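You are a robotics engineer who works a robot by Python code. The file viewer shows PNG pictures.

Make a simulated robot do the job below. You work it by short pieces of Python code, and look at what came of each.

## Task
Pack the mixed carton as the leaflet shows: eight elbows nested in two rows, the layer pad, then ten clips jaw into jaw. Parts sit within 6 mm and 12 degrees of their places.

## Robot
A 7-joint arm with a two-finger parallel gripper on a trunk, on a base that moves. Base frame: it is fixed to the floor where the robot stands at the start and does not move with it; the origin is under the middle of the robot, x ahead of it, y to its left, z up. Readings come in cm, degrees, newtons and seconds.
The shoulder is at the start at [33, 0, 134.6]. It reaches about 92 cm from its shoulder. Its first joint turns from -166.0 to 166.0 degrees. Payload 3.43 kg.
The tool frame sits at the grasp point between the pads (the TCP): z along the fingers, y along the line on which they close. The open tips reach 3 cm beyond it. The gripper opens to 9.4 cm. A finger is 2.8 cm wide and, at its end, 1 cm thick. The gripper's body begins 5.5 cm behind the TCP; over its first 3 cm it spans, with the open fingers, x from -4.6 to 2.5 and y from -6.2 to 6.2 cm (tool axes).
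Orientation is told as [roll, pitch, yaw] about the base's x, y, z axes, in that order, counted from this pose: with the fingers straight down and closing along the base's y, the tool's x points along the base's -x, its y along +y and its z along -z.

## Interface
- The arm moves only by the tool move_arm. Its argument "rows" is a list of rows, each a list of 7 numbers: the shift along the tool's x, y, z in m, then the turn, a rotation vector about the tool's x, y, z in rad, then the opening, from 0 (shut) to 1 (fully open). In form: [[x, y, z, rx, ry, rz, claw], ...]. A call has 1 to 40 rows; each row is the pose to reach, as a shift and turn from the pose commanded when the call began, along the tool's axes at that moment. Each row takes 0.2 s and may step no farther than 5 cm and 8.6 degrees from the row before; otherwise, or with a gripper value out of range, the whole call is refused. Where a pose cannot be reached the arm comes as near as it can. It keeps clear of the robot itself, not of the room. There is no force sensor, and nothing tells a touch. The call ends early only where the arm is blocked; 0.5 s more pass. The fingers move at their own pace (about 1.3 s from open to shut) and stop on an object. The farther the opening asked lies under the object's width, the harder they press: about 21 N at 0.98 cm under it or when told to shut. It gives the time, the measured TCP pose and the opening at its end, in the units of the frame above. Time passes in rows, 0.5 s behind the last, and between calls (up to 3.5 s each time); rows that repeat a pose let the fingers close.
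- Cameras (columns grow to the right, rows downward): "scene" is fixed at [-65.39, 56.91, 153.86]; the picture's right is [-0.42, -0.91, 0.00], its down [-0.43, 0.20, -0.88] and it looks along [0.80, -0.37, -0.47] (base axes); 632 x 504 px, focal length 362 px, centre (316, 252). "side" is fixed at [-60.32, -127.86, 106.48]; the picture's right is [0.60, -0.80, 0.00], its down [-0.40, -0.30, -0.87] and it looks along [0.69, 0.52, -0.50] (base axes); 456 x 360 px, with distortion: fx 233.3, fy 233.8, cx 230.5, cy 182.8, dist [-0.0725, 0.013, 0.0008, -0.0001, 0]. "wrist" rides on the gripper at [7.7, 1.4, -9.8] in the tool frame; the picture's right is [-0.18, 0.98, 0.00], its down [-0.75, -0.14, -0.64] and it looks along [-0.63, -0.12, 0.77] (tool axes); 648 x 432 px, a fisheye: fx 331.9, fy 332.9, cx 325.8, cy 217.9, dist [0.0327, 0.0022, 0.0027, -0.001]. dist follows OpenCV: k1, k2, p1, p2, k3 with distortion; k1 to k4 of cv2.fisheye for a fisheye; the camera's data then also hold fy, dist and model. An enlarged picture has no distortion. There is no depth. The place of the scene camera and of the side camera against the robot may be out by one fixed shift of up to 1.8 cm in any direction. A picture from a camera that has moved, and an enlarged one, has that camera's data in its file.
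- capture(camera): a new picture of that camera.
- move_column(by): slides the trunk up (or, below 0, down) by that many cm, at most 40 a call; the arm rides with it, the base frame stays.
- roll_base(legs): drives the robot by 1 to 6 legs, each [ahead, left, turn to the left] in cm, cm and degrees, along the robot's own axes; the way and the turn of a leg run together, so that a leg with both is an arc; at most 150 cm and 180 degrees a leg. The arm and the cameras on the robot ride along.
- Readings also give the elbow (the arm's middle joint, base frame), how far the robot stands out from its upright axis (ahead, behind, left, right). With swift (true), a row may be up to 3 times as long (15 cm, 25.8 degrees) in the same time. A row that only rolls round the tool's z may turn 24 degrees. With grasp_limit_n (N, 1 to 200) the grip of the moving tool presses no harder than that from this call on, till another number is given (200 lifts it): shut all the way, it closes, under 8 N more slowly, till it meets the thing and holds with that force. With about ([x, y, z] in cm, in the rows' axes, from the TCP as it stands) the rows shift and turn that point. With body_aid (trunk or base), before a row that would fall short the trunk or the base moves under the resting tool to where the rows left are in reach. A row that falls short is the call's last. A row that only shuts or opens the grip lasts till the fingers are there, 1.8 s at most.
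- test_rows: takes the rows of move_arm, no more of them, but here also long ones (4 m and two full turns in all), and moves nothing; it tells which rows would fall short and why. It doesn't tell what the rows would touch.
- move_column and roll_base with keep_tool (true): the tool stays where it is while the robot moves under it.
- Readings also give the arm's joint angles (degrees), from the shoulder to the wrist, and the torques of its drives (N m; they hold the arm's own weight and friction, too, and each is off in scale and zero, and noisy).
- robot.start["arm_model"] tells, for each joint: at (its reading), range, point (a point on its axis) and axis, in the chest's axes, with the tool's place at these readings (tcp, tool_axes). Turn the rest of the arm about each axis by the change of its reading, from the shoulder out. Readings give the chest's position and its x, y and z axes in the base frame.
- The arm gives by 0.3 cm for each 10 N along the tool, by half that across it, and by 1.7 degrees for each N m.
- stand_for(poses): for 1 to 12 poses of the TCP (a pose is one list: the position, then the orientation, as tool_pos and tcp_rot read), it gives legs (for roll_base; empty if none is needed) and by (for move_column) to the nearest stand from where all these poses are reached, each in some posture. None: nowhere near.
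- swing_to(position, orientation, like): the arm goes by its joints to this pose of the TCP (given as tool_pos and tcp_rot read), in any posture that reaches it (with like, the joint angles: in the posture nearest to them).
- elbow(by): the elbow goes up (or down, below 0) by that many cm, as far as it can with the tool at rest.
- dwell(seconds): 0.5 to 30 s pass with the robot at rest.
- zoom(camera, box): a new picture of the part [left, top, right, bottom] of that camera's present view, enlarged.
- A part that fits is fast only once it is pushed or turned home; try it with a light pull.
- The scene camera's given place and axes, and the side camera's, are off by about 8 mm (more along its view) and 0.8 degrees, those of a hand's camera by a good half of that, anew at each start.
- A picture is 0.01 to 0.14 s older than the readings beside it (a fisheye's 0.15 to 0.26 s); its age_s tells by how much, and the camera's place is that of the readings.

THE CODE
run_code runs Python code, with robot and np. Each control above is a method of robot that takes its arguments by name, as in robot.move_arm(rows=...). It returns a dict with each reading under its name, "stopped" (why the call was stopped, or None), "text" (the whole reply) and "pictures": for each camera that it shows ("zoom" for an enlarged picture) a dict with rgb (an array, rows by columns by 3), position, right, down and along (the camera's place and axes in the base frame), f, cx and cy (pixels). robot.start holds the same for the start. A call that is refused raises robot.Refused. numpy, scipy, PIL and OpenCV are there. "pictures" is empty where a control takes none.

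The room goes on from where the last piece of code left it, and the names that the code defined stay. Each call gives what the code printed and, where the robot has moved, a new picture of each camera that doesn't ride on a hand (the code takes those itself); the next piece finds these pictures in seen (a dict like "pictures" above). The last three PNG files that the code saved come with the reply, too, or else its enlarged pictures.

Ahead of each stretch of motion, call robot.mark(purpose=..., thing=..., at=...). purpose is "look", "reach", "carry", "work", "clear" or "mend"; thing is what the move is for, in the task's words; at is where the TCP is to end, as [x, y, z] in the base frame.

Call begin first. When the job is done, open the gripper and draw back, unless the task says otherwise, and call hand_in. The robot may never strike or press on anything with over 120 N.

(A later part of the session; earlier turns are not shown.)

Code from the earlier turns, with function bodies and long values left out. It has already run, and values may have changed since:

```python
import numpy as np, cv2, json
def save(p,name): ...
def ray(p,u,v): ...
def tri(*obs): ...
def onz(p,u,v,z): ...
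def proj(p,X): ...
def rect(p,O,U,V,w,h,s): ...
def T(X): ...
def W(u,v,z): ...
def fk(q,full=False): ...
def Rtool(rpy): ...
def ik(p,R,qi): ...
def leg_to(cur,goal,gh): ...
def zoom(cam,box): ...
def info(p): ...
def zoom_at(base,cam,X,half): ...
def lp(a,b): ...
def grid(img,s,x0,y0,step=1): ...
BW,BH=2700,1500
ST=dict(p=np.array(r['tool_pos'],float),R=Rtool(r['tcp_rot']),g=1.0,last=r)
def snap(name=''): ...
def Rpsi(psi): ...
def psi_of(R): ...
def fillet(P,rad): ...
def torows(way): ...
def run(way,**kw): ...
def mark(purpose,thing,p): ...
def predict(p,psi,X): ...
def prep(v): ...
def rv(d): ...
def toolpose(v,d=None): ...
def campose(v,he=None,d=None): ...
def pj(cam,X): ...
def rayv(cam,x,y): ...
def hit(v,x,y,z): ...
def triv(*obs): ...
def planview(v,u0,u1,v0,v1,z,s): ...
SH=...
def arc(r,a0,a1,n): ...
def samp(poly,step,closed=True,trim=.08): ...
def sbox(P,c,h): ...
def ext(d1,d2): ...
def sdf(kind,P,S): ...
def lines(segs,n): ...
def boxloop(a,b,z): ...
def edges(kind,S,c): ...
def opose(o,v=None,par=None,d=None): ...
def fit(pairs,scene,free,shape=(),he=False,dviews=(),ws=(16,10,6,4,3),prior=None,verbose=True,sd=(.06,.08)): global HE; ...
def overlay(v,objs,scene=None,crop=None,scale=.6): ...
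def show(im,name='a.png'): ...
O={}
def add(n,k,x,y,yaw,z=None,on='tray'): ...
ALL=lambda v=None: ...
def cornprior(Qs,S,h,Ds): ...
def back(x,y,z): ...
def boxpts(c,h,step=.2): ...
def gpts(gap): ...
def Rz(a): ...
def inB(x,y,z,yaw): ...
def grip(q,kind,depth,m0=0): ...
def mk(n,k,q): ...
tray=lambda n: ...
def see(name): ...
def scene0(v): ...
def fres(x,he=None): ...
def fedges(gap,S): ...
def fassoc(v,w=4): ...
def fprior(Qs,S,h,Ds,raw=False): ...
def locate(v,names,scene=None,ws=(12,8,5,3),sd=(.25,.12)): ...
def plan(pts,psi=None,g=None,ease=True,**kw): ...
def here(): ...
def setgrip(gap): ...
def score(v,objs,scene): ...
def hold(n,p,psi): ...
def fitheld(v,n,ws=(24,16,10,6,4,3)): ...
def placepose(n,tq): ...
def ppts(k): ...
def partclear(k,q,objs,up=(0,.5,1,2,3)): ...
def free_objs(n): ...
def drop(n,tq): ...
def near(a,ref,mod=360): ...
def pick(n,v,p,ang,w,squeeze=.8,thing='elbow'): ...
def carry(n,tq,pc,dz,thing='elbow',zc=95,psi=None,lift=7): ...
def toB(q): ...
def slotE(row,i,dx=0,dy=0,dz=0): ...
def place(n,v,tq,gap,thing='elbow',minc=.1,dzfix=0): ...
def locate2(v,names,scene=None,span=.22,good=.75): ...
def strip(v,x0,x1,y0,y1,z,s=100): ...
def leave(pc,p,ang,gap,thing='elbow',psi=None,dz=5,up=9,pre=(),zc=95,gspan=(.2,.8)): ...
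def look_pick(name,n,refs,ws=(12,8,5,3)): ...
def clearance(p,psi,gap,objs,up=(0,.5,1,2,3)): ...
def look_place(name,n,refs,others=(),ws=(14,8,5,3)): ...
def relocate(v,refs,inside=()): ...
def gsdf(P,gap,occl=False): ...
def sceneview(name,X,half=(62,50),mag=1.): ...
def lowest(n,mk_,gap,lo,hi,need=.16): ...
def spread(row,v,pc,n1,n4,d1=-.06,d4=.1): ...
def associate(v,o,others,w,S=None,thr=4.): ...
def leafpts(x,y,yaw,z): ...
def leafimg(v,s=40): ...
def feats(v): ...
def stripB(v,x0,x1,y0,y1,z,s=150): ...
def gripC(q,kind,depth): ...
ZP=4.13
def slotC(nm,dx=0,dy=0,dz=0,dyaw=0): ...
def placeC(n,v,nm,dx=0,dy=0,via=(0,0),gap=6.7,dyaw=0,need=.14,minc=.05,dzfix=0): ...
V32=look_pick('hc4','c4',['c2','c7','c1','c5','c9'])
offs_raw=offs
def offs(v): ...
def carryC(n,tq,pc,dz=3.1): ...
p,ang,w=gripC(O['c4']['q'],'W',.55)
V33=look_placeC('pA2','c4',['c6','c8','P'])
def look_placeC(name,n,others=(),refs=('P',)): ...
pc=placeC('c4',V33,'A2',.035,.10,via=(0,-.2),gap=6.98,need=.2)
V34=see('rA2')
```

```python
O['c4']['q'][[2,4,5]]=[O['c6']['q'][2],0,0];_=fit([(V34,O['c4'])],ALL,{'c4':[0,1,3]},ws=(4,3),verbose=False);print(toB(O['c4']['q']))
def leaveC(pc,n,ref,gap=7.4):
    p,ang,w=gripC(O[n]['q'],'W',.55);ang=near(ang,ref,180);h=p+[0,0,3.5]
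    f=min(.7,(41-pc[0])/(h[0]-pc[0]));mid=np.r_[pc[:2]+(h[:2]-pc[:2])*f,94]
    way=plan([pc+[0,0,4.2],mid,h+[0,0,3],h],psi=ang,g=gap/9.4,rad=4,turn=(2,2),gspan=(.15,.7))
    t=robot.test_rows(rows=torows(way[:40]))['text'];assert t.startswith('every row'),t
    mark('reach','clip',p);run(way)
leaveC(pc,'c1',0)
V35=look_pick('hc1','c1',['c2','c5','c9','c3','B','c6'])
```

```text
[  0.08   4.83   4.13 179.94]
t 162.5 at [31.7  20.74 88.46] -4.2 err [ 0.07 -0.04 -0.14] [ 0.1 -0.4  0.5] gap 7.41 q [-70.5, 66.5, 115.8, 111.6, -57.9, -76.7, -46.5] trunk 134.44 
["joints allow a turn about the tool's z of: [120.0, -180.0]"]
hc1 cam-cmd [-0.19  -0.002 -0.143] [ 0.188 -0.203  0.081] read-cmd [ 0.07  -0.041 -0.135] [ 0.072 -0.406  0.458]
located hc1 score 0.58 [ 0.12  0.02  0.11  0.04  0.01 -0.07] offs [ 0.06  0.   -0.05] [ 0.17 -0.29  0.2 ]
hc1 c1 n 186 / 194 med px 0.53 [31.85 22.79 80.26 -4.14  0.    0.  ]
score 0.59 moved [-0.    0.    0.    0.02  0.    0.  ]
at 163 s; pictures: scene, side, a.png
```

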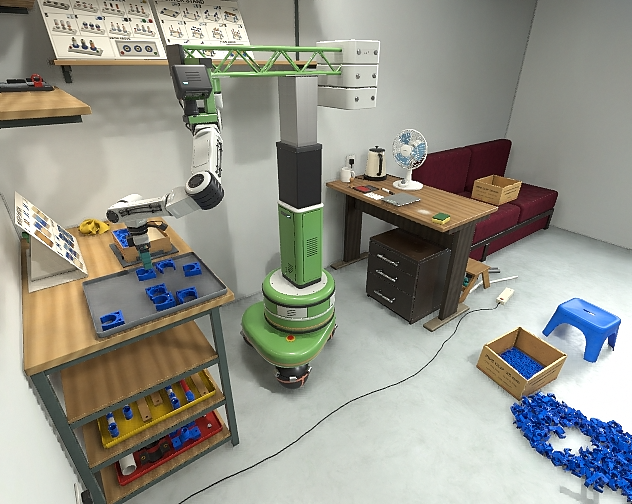

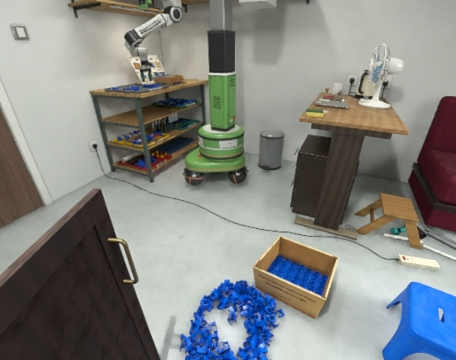

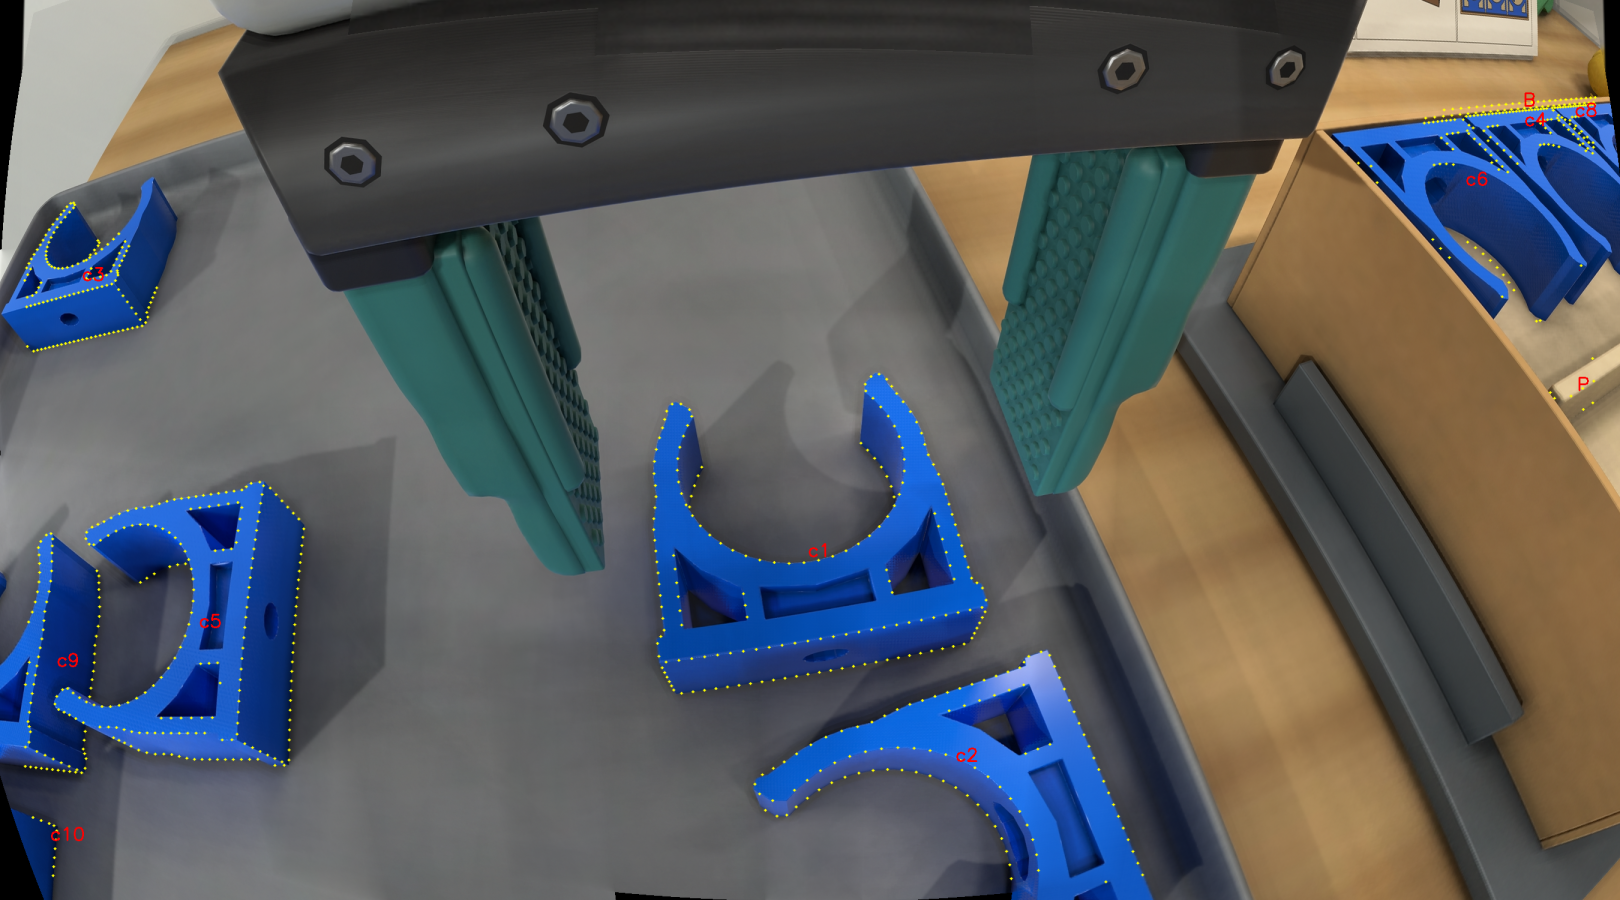

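```python
d0=V35['d'].copy();inside=[O[n] for n in ('B','c6','c4','P')]
for dd in ([0,0,0],[0,.3,0],[0,-.3,0],[.3,0,0],[0,0,-.2]):
    V35['d']=d0+np.r_[dd,0,0,0];_=fit([(V35,o) for o in inside],ALL,{},dviews=(V35,),ws=(10,6,4,3),sd=(.4,.05),verbose=False);print((V35['d']-d0).round(2),round(score(V35,inside,ALL()),2))
V35['d']=d0
im=V35['F'].copy()
for o in inside:
    p_,R_=opose(o);X=edges(o['k'],SH,R_.T@(campose(V35)[0]-p_))[0]@R_.T+p_;X=X[X[:,2]>87.3]
    for x in pj(campose(V35),X):
        if 0<x[0]<BW and 0<x[1]<BH: cv2.circle(im,(int(x[0]),int(x[1])),1,(255,255,0) if o['k']=='C' else (255,0,0),-1)
show(cv2.resize(im[100:900,2100:2700],None,fx=2,fy=2))
```

```text
[-0.16  0.04 -0.08 -0.04 -0.01  0.07] 0.7
[ 0.22  0.24 -0.24 -0.05 -0.01  0.07] 0.51
[-0.71 -0.59  0.36 -0.04 -0.03  0.08] 0.23
[ 0.29  0.05 -0.08 -0.06  0.    0.09] 0.35
[-0.16  0.04 -0.08 -0.04 -0.01  0.07] 0.7
at 163 s; pictures: a.png
```

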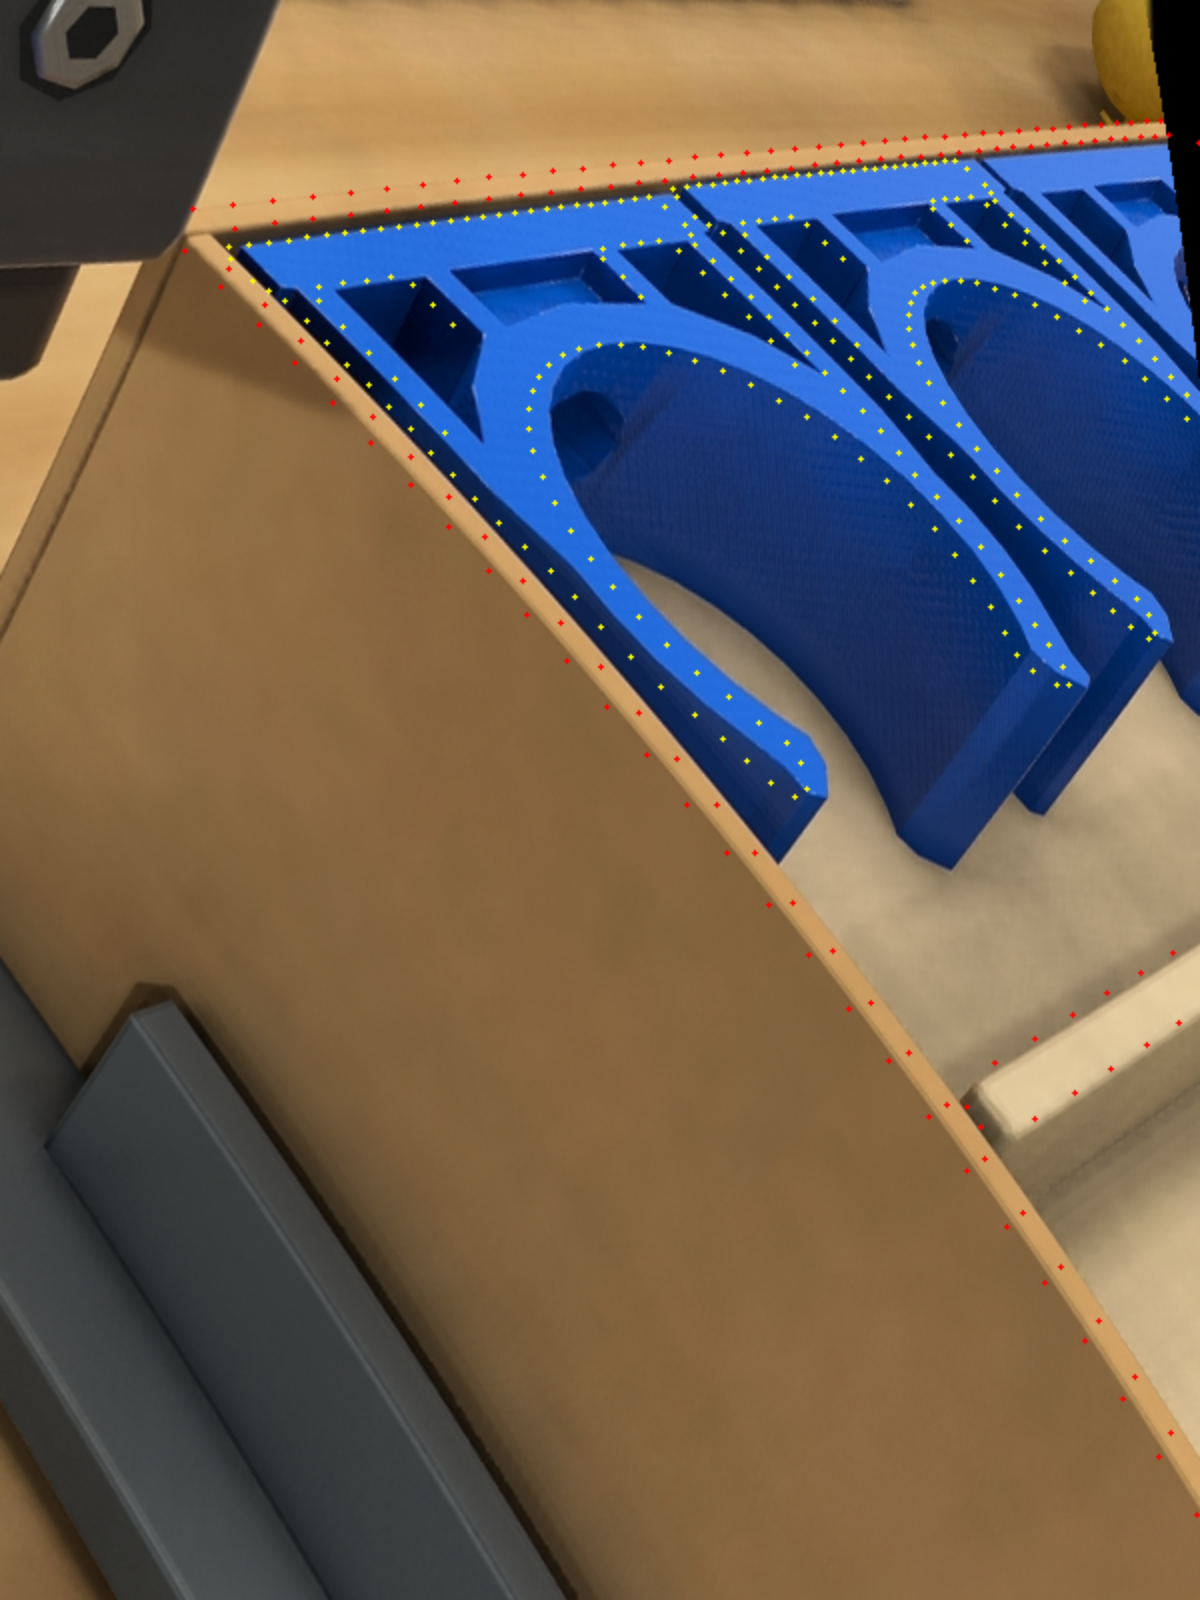

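```python
def bestfit(nm,n,rng=.3,extra=()):
    obs=[o for o in free_objs(n) if o['q'][0]>44]+list(extra);best=None
    for dx in np.arange(-rng,rng+.01,.05):
        for dy in np.arange(-rng,rng+.01,.04):
            c=partclear('C',slotC(nm,dx,dy),obs,up=(0,));s_=min(list(c.values())+[.4])-.08*np.hypot(dx,dy)
            if best is None or s_>best[0]: best=(s_,round(dx,2),round(dy,2),c)
    print('best',nm,best[1:]);return best[1],best[2]
dx,dy=bestfit('B1','c1')
p,ang,w=gripC(O['c1']['q'],'W',.7);pc=pick('c1',V35,p,ang,6.6,squeeze=.7,thing='clip')
carryC('c1',slotC('B1',dx-.08,dy+.1),pc,dz=2.95)
V36=look_placeC('pB1','c1',[],refs=('P','c6','c4','c8'))
```

```text
best B1 (np.float64(-0.05), np.float64(0.14), {'c4': 0.19, 'c6': 0.17, 'P': 0.2})
pick clear {'c1': 0.44, 'tray': 1.1}
t 164.3 at [31.64 20.74 84.86] -4.3 err [ 0.    0.01 -0.08] [ 0.3 -0.3 -0.1] gap 6.53 q [-70.4, 63.6, 118.4, 107.1, -55.1, -73.6, -44.3] trunk 134.44 
["joints allow a turn about the tool's z of: [240.0, -180.0]"]
t 167.3 at [53.55 19.39 92.8 ] 1.8 err [-0.05 -0.14 -0.17] [0.2 0.  0. ] gap 6.52 q [-35.8, 56.9, 100.9, 111.5, -55.2, -92.9, -79.9] trunk 134.52 
["joints allow a turn about the tool's z of: [270.0, -110.0]"]
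pB1 cam-cmd [-0.084 -0.074 -0.139] [ 0.241  0.005 -0.11 ] read-cmd [-0.052 -0.138 -0.171] [0.2   0.006 0.013]
pB1 c1 n 163 / 173 med px 0.38 [-0.01  2.12 -4.42  0.05 -0.25  0.2 ]
score 0.62
located pB1 score 0.55 [ 0.09 -0.01  0.06 -0.04 -0.1   0.11] offs [ 0.02 -0.11 -0.05] [ 0.18 -0.09  0.06]
raw offs [ 0.023 -0.115 -0.098] {'B': np.float64(0.55), 'P': np.float64(0.49), 'c6': np.float64(0.37), 'c4': np.float64(0.68), 'c8': np.float64(0.64)}
at 167 s; pictures: scene, side, a.png
```

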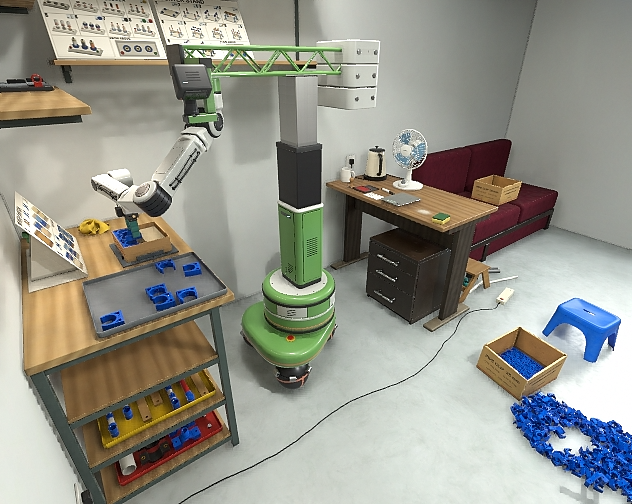

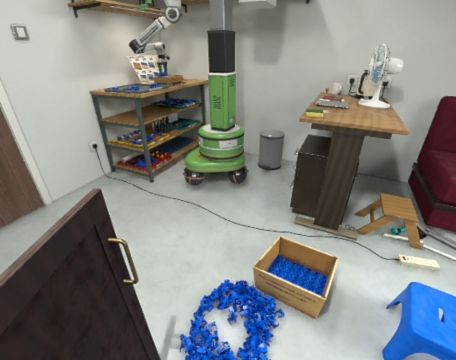

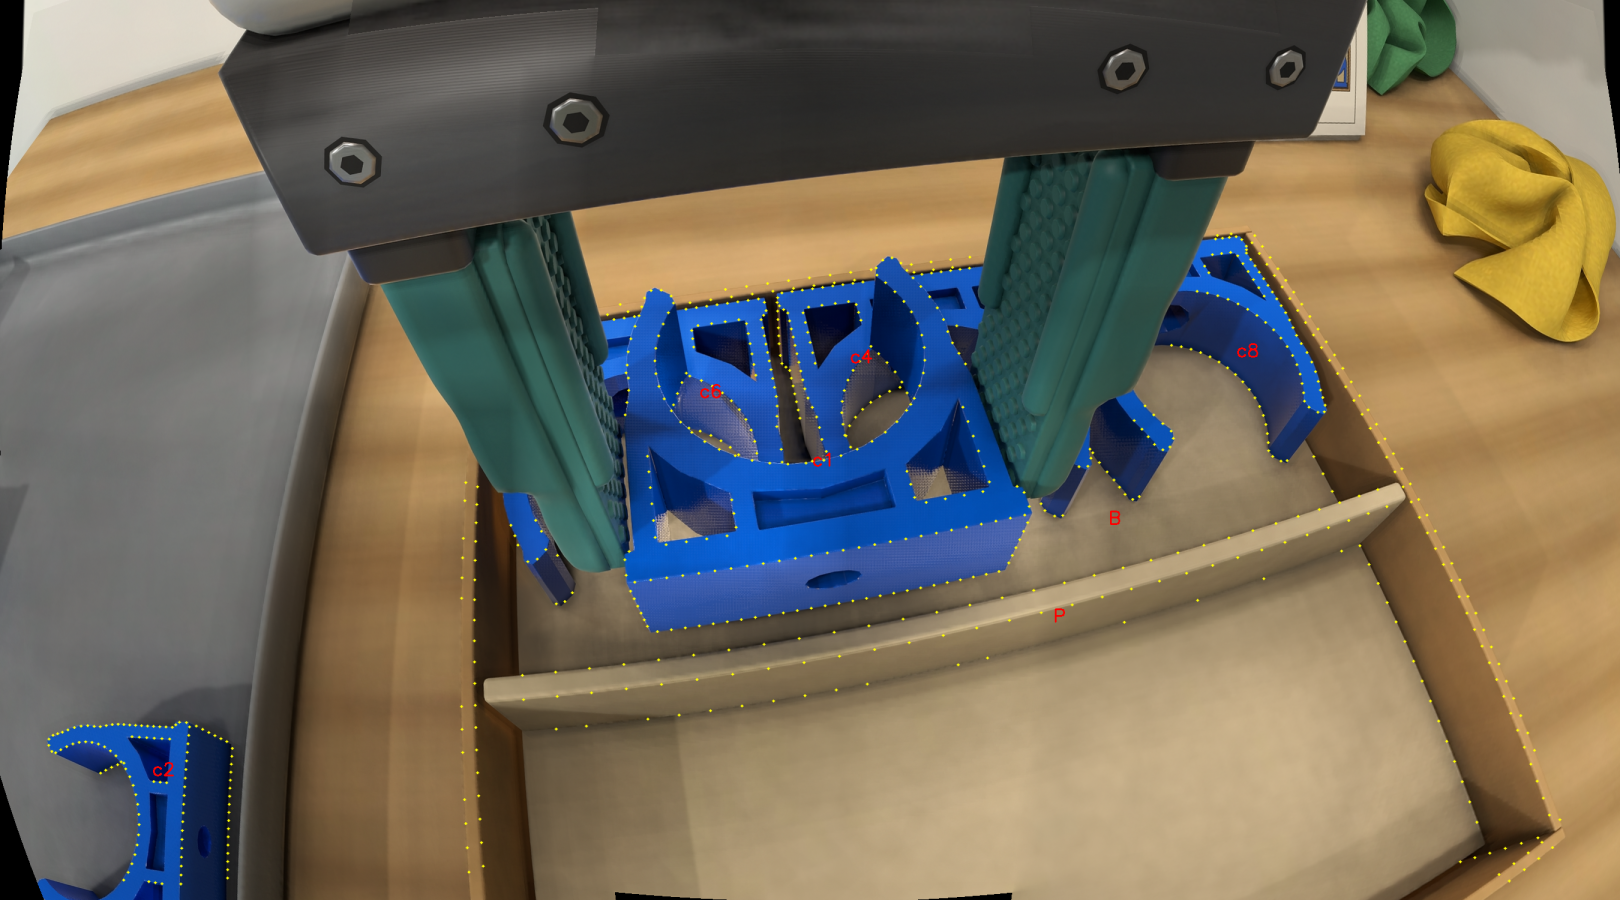

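```python
def refit(v,ms):
    for m in ms:
        q=O[m]['q'].copy();As=fit([(v,O[m])],ALL,{m:[0,1,3] if m!='P' else [1,3]},ws=(6,4,3),verbose=False);s_=score(v,[O[m]],ALL());nn=sum(len(A['idx']) for A in As)
        ok=nn>30 and s_>.4;print(m,toB(O[m]['q']),'was',toB(q),'n',nn,'score %.2f'%s_,'' if ok else 'KEPT OLD')
        if not ok: O[m]['q']=q
refit(V36,['c6','c4','c8','P']);dx,dy=bestfit('B1','c1')
pc=placeC('c1',V36,'B1',dx,dy,gap=6.98,need=.1)
V37=see('rB1');locate2(V37,['B','P','c4','c8'],good=.55);print(offs_raw(V37))
_=fit([(V37,O['c1'])],ALL,{'c1':[0,1,2,3,4,5]},ws=(14,8,4,3));print(toB(O['c1']['q']),O['c1']['q'][4:]);show(overlay(V37,ALL()),'b.png')
```

```text
c6 [ -6.85   4.73   4.13 180.02] was [ -6.87   4.74   4.13 180.  ] n 76 score 0.57 
c4 [  0.08   4.83   4.13 179.98] was [  0.08   4.83   4.13 179.94] n 91 score 0.68 
c8 [  6.95   4.8    4.13 179.73] was [  6.94   4.81   4.13 179.7 ] n 98 score 0.70 
P [0.09 0.12 4.13 0.25] was [0.09 0.12 4.13 0.2 ] n 96 score 0.54 
best B1 (np.float64(-0.05), np.float64(0.14), {'c4': 0.19, 'c6': 0.17, 'P': 0.2})
release height 0.06 fingers {'c4': 1.08, 'c6': 0.86, 'P': 0.89} part {'c4': 0.19, 'c6': 0.17, 'P': 0.2} on the way {'c4': 0.19, 'c6': 0.17, 'P': 0.2}
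t 169.2 at [53.62 19.34 89.84] 1.7 err [-0.08  0.15 -0.05] [0.2 0.  0.2] gap 7.03 q [-36.3, 54.9, 103.2, 108.5, -52.6, -90.2, -78.2] trunk 134.53 
["joints allow a turn about the tool's z of: [270.0, -130.0]"]
rB1 cam-cmd [-0.011  0.081 -0.087] [ 0.069 -0.011  0.065] read-cmd [-0.083  0.15  -0.047] [0.2   0.006 0.223]
located rB1 score 0.55 [ 0.09 -0.16 -0.03  0.03 -0.09  0.09] offs [ 0.04 -0.05 -0.05] [ 0.17 -0.09  0.24]
(array([ 0.041, -0.045, -0.1  ]), array([ 0.165, -0.091,  0.239]))
rB1 c1 n 138 / 158 med px 0.48 [53.58 21.42 85.36  2.08  0.07  0.  ]
[-3.47  4.86  4.18  0.29] [0.068 0.002]
at 169 s; pictures: scene, side, b.png
```

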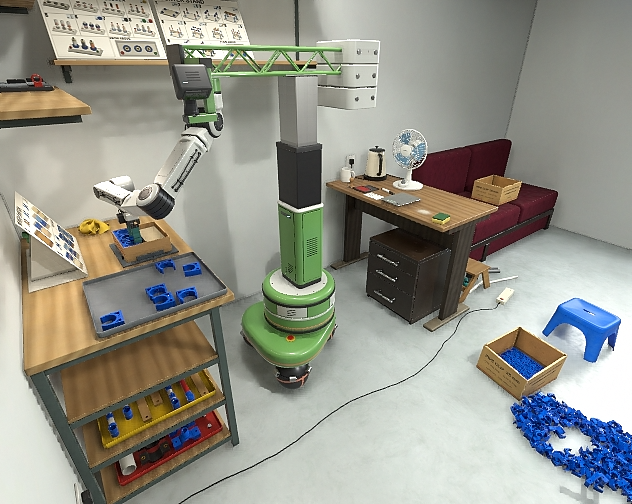

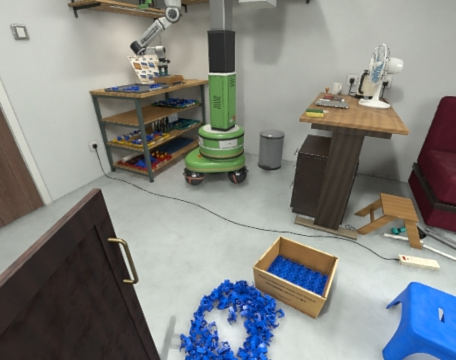

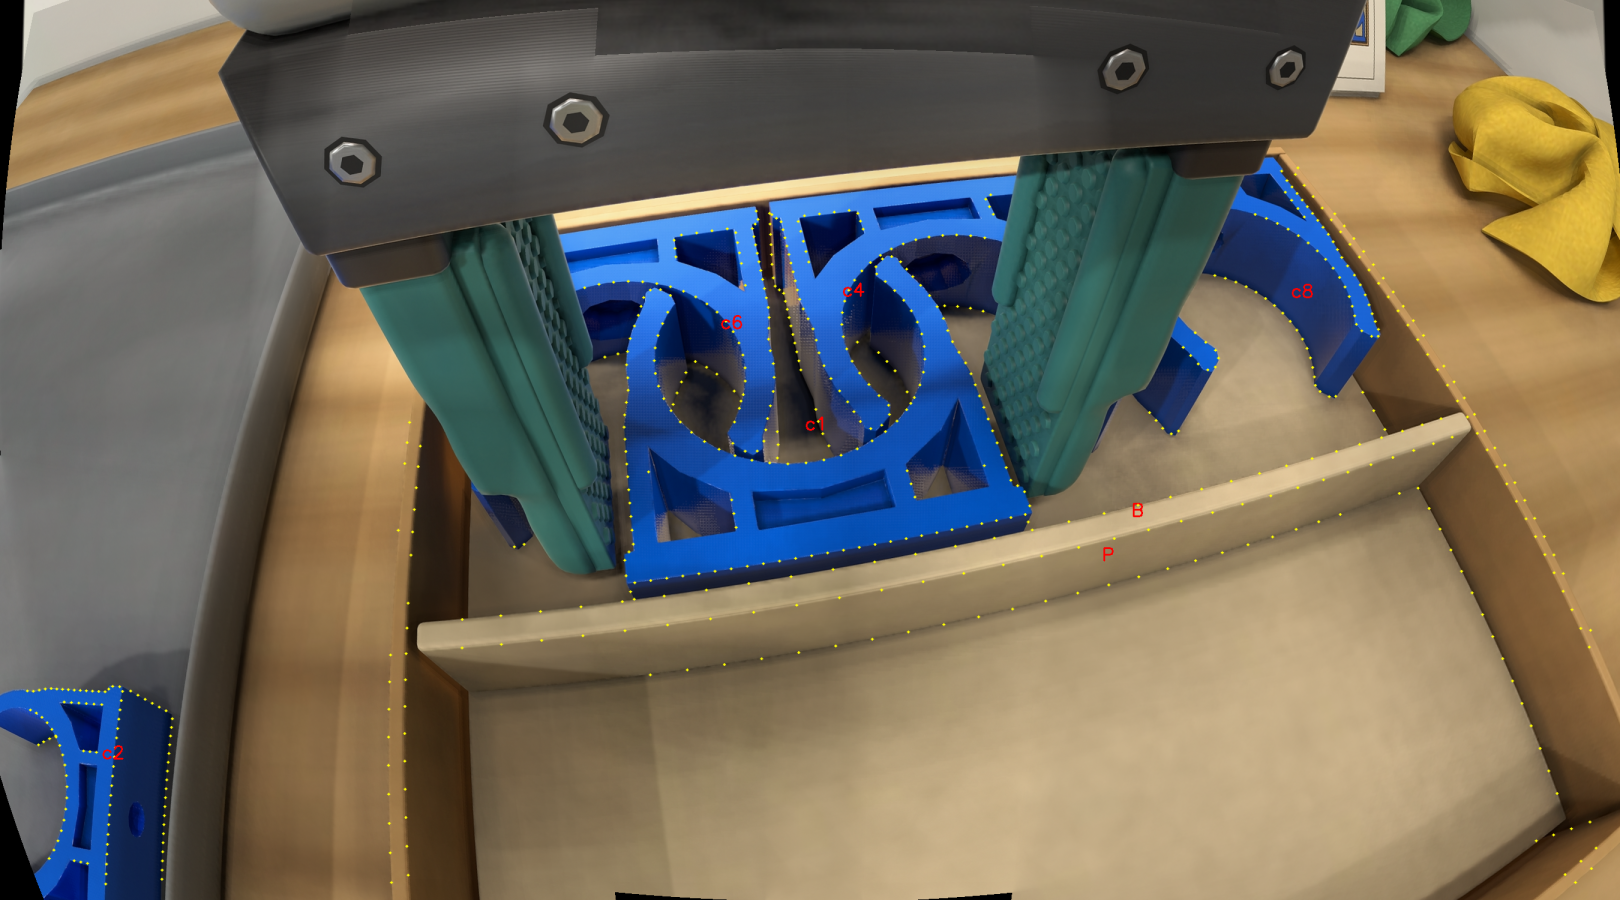

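```python
def flat(v,n):
    O[n]['q'][[2,4,5]]=[O['c6']['q'][2],0,0];_=fit([(v,O[n])],ALL,{n:[0,1,3]},ws=(4,3),verbose=False);print(n,toB(O[n]['q']))
flat(V37,'c1')
leaveC(pc,'c7',0)
V38=look_pick('hc7','c7',['c2','c5','c9','c10'])
```

```text
c1 [-3.46  4.88  4.13  0.31]
t 172.2 at [23.91  5.24 88.46] -11.3 err [ 0.1  -0.15 -0.11] [ 0.2 -0.   0.1] gap 7.36 q [-89.0, 82.3, 137.1, 129.7, -49.8, -61.7, -43.4] trunk 134.34 
["joints allow a turn about the tool's z of: [10.0, -200.0]"]
hc7 cam-cmd [ 0.02  -0.044 -0.082] [ 0.143  0.105 -0.129] read-cmd [ 0.101 -0.148 -0.105] [ 0.196 -0.039  0.062]
located hc7 score 0.70 [-0.05 -0.16  0.19  0.01 -0.05  0.04] offs [ 0.01 -0.26 -0.05] [ 0.18 -0.01  0.01]
hc7 c7 n 183 / 194 med px 0.40 [ 24.29   7.24  80.26 -11.25   0.     0.  ]
score 0.66 moved [-0.02 -0.01  0.    0.01  0.    0.  ]
at 172 s; pictures: scene, side, a.png
```

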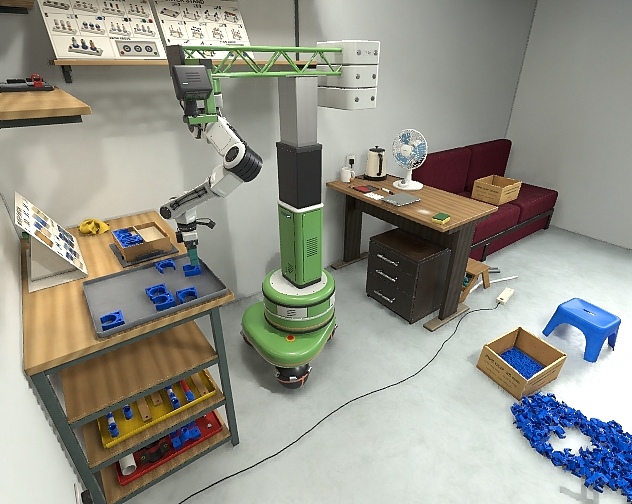

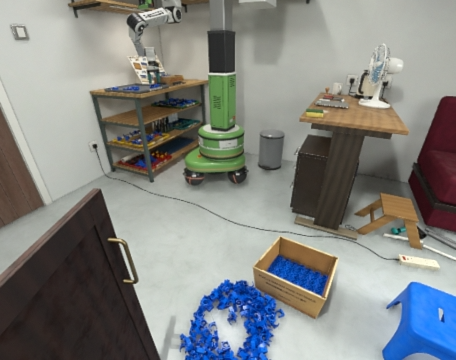

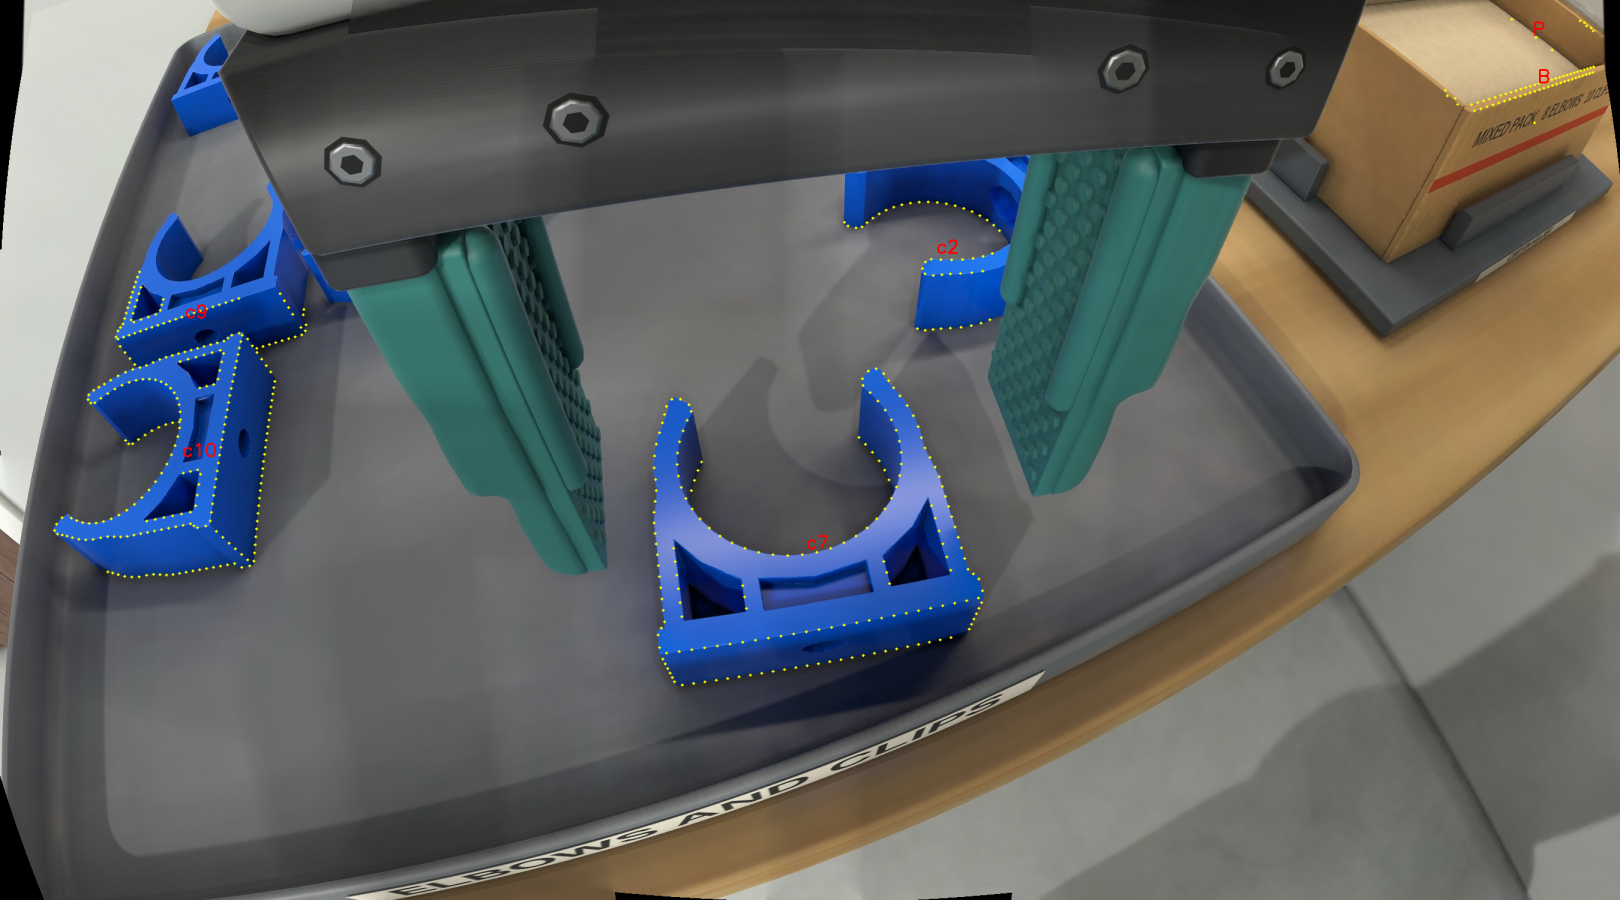

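```python
dx,dy=bestfit('B2','c7')
p,ang,w=gripC(O['c7']['q'],'W',.5);pc=pick('c7',V38,p,ang,6.6,squeeze=.7,thing='clip')
carryC('c7',slotC('B2',dx-.08,dy+.08),pc,dz=2.95)
V39=look_placeC('pB2','c7',[],refs=('P','c6','c4','c8','c1'))
refit(V39,['c1','c4','c8','P']);dx,dy=bestfit('B2','c7')
```

```text
best B2 (np.float64(0.05), np.float64(0.18), {'c1': 0.36, 'c4': 0.21, 'c8': 0.19, 'P': 0.21})
pick clear {'c7': 0.42}
t 174.0 at [23.88  5.49 85.06] -11.3 err [ 0.1  -0.1   0.04] [ 0.1 -0.   0.1] gap 6.54 q [-88.3, 78.5, 139.3, 124.8, -47.3, -60.2, -42.5] trunk 134.34 
["joints allow a turn about the tool's z of: [30.0, -200.0]"]
t 177.7 at [60.52 19.63 93.  ] 1.8 err [ 0.03  0.04 -0.07] [-0.   0.1  0.2] gap 6.54 q [-22.7, 54.2, 93.9, 103.8, -54.3, -95.1, -82.7] trunk 134.62 
["joints allow a turn about the tool's z of: [270.0, -110.0]"]
pB2 cam-cmd [-0.115  0.118 -0.041] [0.024 0.155 0.074] read-cmd [ 0.031  0.044 -0.071] [-0.003  0.1    0.213]
pB2 c7 n 177 / 190 med px 0.43 [ 0.    1.94 -4.68 -0.04 -0.18  0.01]
score 0.63
located pB2 score 0.57 [ 0.09 -0.14 -0.04 -0.03  0.05  0.07] offs [ 0.05 -0.06 -0.05] [-0.02  0.18  0.22]
raw offs [ 0.045 -0.057 -0.094] {'B': np.float64(0.71), 'P': np.float64(0.59), 'c6': np.float64(0.58), 'c4': np.float64(0.43), 'c8': np.float64(0.45), 'c1': np.float64(0.54)}
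c1 [-3.47  4.88  4.13  0.21] was [-3.46  4.88  4.13  0.31] n 108 score 0.63 
c4 [  0.1    4.82   4.13 179.76] was [  0.08   4.83   4.13 179.98] n 68 score 0.55 
c8 [  6.93   4.81   4.13 179.91] was [  6.95   4.8    4.13 179.73] n 93 score 0.66 
P [0.09 0.12 4.13 0.24] was [0.09 0.12 4.13 0.25] n 89 score 0.61 
best B2 (np.float64(0.05), np.float64(0.18), {'c1': 0.38, 'c4': 0.2, 'c8': 0.19, 'P': 0.21})
at 178 s; pictures: scene, side, a.png
```

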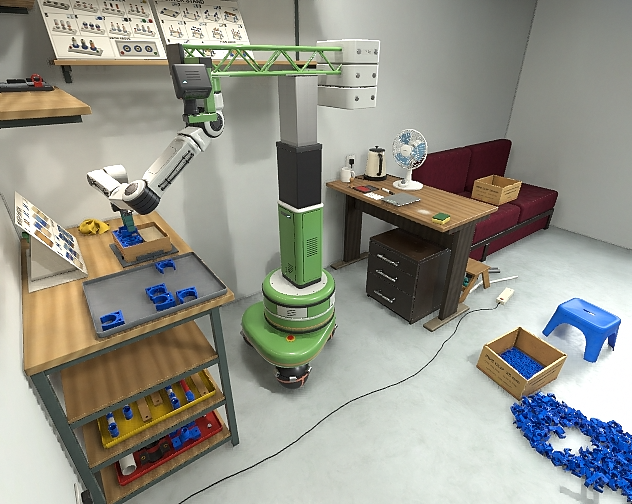

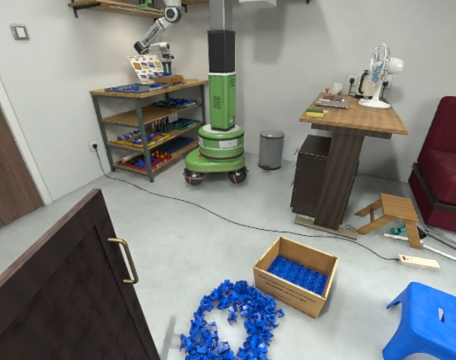

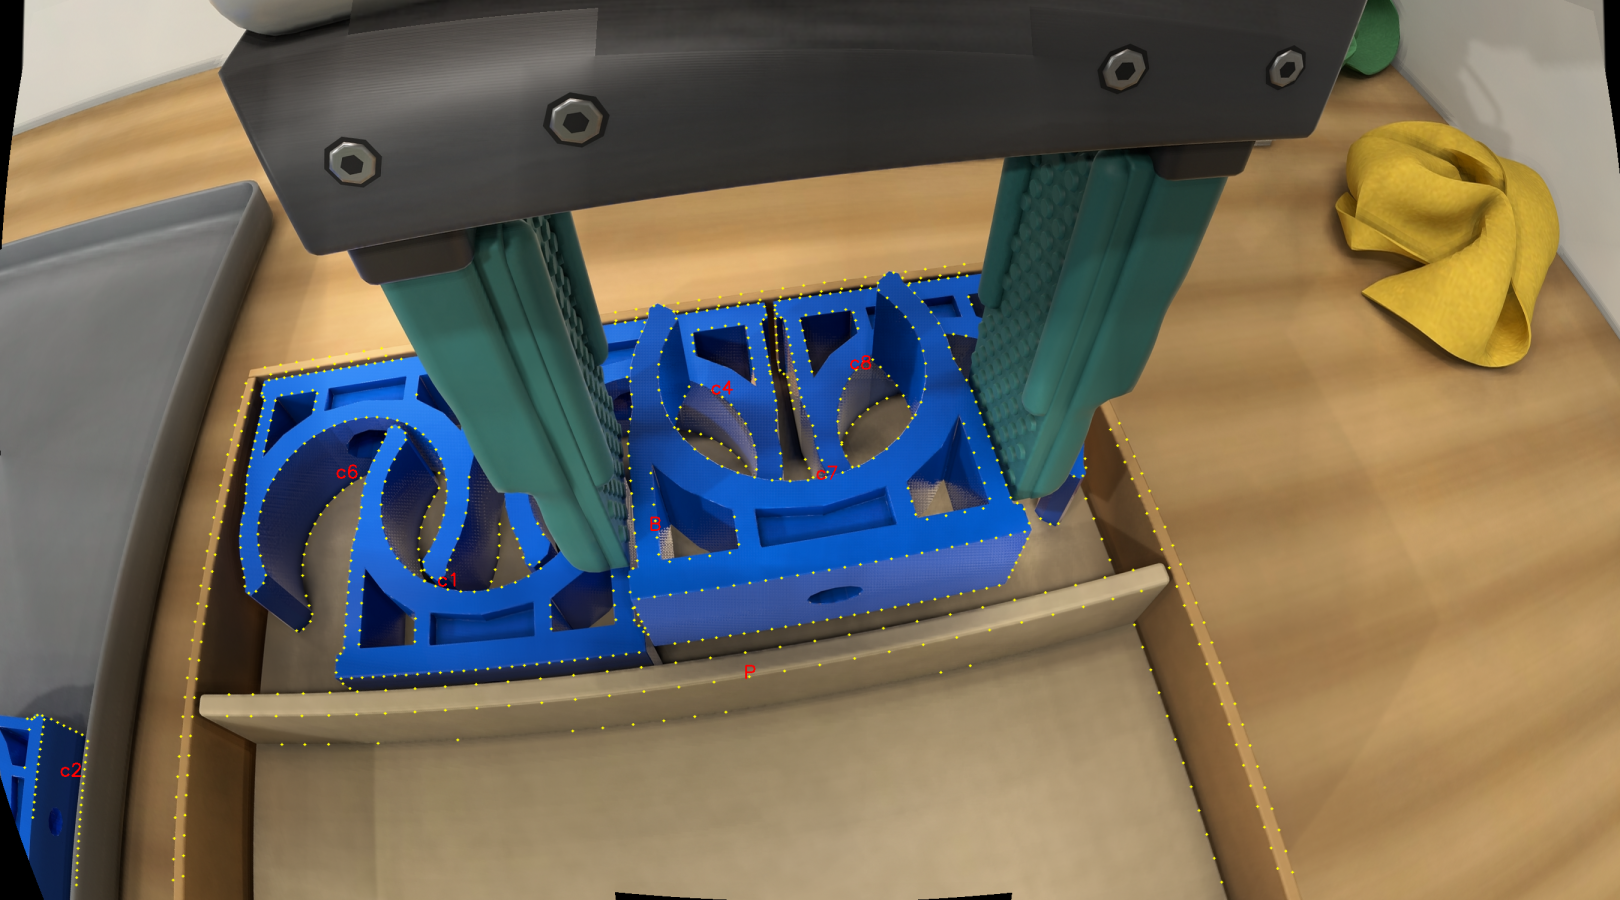

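```python
print(dx,dy,ST)
pc=placeC('c7',V39,'B2',dx,dy-.05,gap=6.98,need=.2)
V=see('r40'); locate2(V,['B','P','c6','c4','c8','c1'],good=.55); _=fit([(V,O['c7'])],ALL,{'c7':[0,1,2,3,4,5]},ws=(14,8,4,3)); print(toB(O['c7']['q'])); flat(V,'c7'); show(overlay(V,ALL()),'b.png')
```

```text
0.05 0.18 {'p': array([101.489,  70.121,  93.001]), 'R': array([[ 0.232, -0.973,  0.   ],
       [-0.973, -0.232,  0.   ],
       [ 0.   ,  0.   , -1.   ]]), 'g': 0.6276595744680851, 'last': {'stopped': None, 'text': "time_s: 177.7\ntool_pos: [101.51, 70.17, 92.93]\ntcp_rot: [0.1, 0.0, 103.6]\nfinger_gap: 6.54\njoint angles: [-22.7, 54.2, 93.9, 103.8, -54.3, -95.1, -82.7]\njoint torques: [0.58, 14.18, -7.55, 4.37, -0.94, 0.12, 0.12]\nelbow: [69.44, 61.74, 112.78]\njoints allow a turn about the tool's z of: [270.0, -110.0]\ntrunk travel left (down, up): [-54.1, 6.9]\nrobot x, y, heading: [89.68, 2.15, 101.4]\nstands out: [74.6, 45.0, 32.0, 31.0]\nchest position: [83.24, 34.76, 134.62]\nchest axes: [[-0.2009, 0.9796, -0.0002], [-0.9796, -0.2009, 0.0], [-0.0001, 0.0002, 1.0]]", 'time_s': 177.7, 'tool_pos': [101.51, 70.17, 92.93], 'tcp_rot': [0.1, 0.0, 103.6], 'finger_gap': 6.54, 'joint angles': [-22.7, 54.2, 93.9, 103.8, -54.3, -95.1, -82.7], 'joint torques': [0.58, 14.18, -7.55, 4.37, -0.94, 0.12, 0.12], 'elbow': [69.44, 61.74, 112.78], "joints allow a turn about the tool's z of": [270.0, -110.0], 'trunk travel left (down, up)': [-54.1, 6.9], 'robot x, y, heading': [89.68, 2.15, 101.4], 'stands out': [74.6, 45.0, 32.0, 31.0], 'chest position': [83.24, 34.76, 134.62], 'chest axes': [[-0.2009, 0.9796, -0.0002], [-0.9796, -0.2009, 0.0], [-0.0001, 0.0002, 1.0]], 'pictures': {}}, 'psi': 1.7865796546218178}
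release height 0.76 fingers {'c1': 0.2, 'c4': 0.93, 'c8': 0.97, 'P': 1.05} part {'c1': 0.38, 'c4': 0.24, 'c8': 0.24, 'P': 0.16} on the way {'c1': 0.38, 'c4': 0.24, 'c8': 0.24, 'P': 0.16}
t 179.4 at [60.56 19.67 90.8 ] 1.6 err [ 0.05 -0.02  0.05] [-0.   0.1 -0. ] gap 7.06 q [-22.7, 53.5, 95.8, 101.7, -53.2, -92.5, -81.6] trunk 134.51 
["joints allow a turn about the tool's z of: [270.0, -120.0]"]
r40 cam-cmd [-0.135  0.049  0.133] [-0.035  0.174 -0.27 ] read-cmd [ 0.053 -0.016  0.051] [-0.003  0.1   -0.006]
located r40 score 0.60 [ 0.14 -0.06 -0.13 -0.05 -0.01  0.05] offs [ 0.1  -0.05 -0.05] [-0.07  0.13 -0.09]
r40 c7 n 140 / 155 med px 0.55 [60.6  21.56 85.36  1.47  0.01 -0.15]
[ 3.55  4.77  4.18 -0.31]
c7 [ 3.55  4.79  4.13 -0.23]
at 179 s; pictures: scene, side, b.png
```

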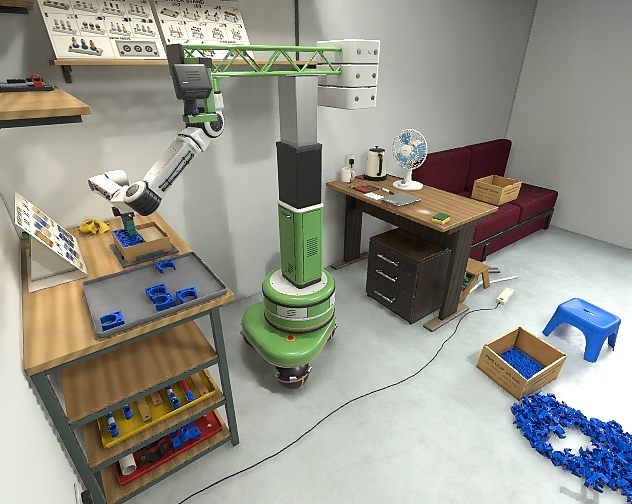

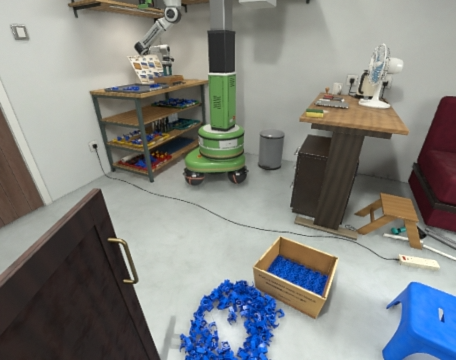

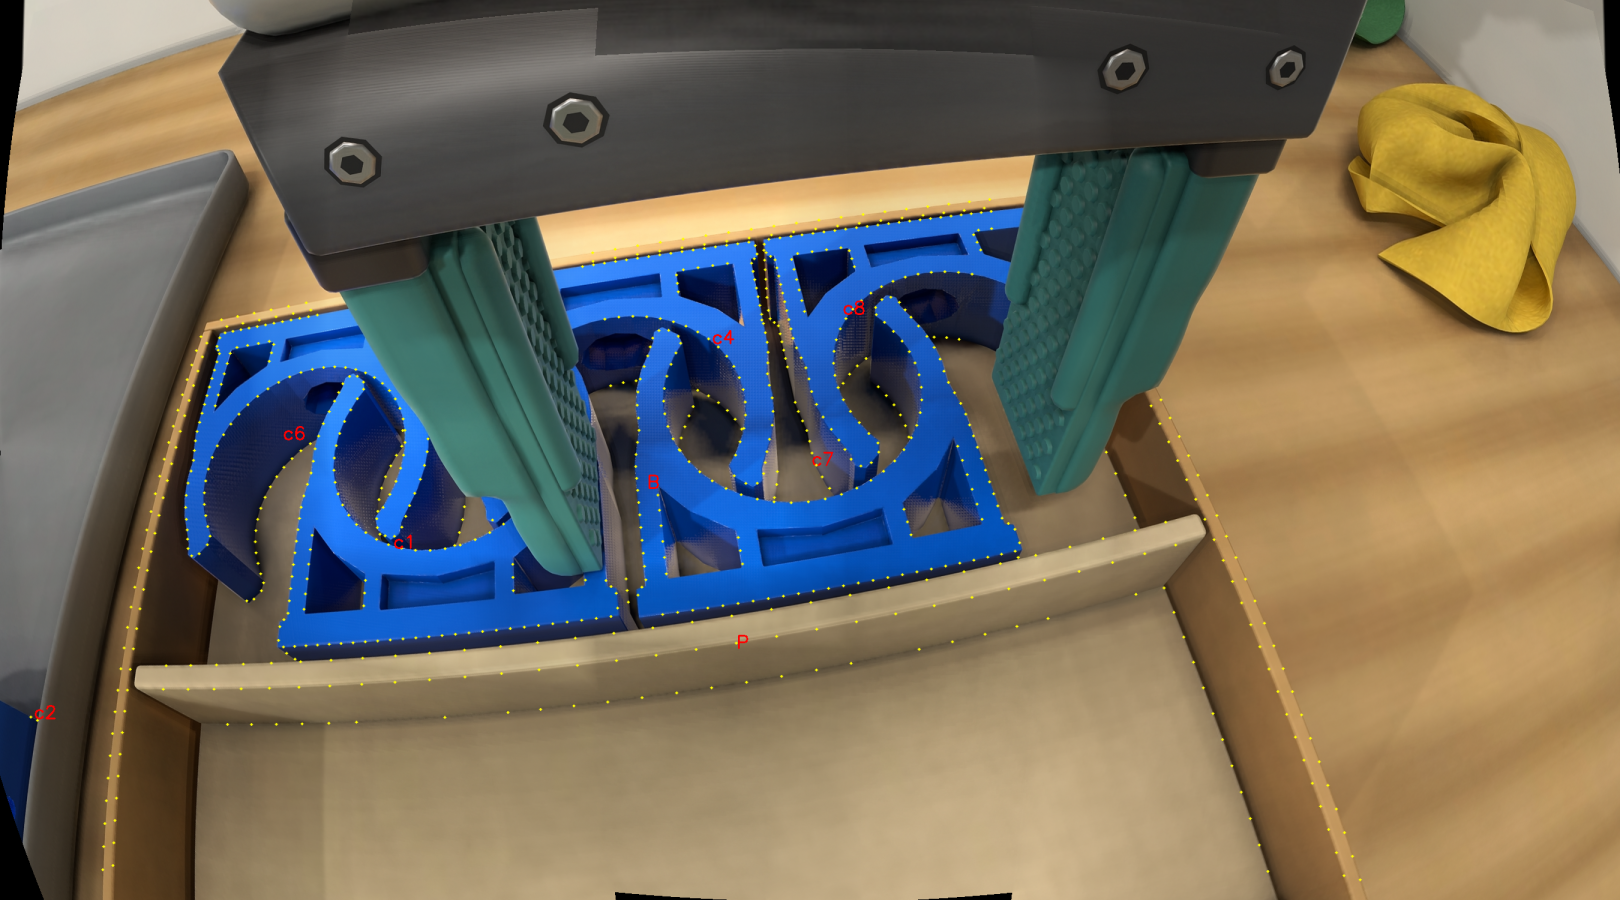

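```python
leaveC(pc,'c9',0)
V41=look_pick('v41','c9',['c5','c10','c3','c2'])
for n in ['c9','c5','c10','c3','c2']: print(n,np.round(O[n]['q'],2))
```

```text
t 183.3 at [ 8.35 20.64 88.46] -3.2 err [ 0.07 -0.13 -0.2 ] [ 0.1 -0.3  0.4] gap 7.33 q [-90.4, 74.6, 115.7, 93.2, -71.9, -66.2, -7.2] trunk 134.64 
["joints allow a turn about the tool's z of: [140.0, -210.0]"]
v41 cam-cmd [-0.018 -0.244 -0.167] [ 0.013 -0.215  0.14 ] read-cmd [ 0.068 -0.131 -0.195] [ 0.084 -0.305  0.412]
located v41 score 0.63 [-0.13  0.01  0.09  0.07 -0.02 -0.05] offs [-0.1  -0.18 -0.05] [ 0.11 -0.28  0.23]
v41 c9 n 186 / 194 med px 0.72 [ 8.44 22.68 80.26 -3.25  0.    0.  ]
score 0.53 moved [-0.02 -0.    0.   -0.04  0.    0.  ]
c9 [ 8.44 22.68 80.26 -3.25  0.    0.  ]
c5 [14.52 21.84 80.26 87.86  0.    0.  ]
c10 [ 5.93 13.89 80.26 84.18  0.    0.  ]
c3 [ 7.2  39.01 80.26 -3.26  0.    0.  ]
c2 [31.56 13.65 80.26 91.69  0.    0.  ]
at 183 s; pictures: scene, side, a.png
```

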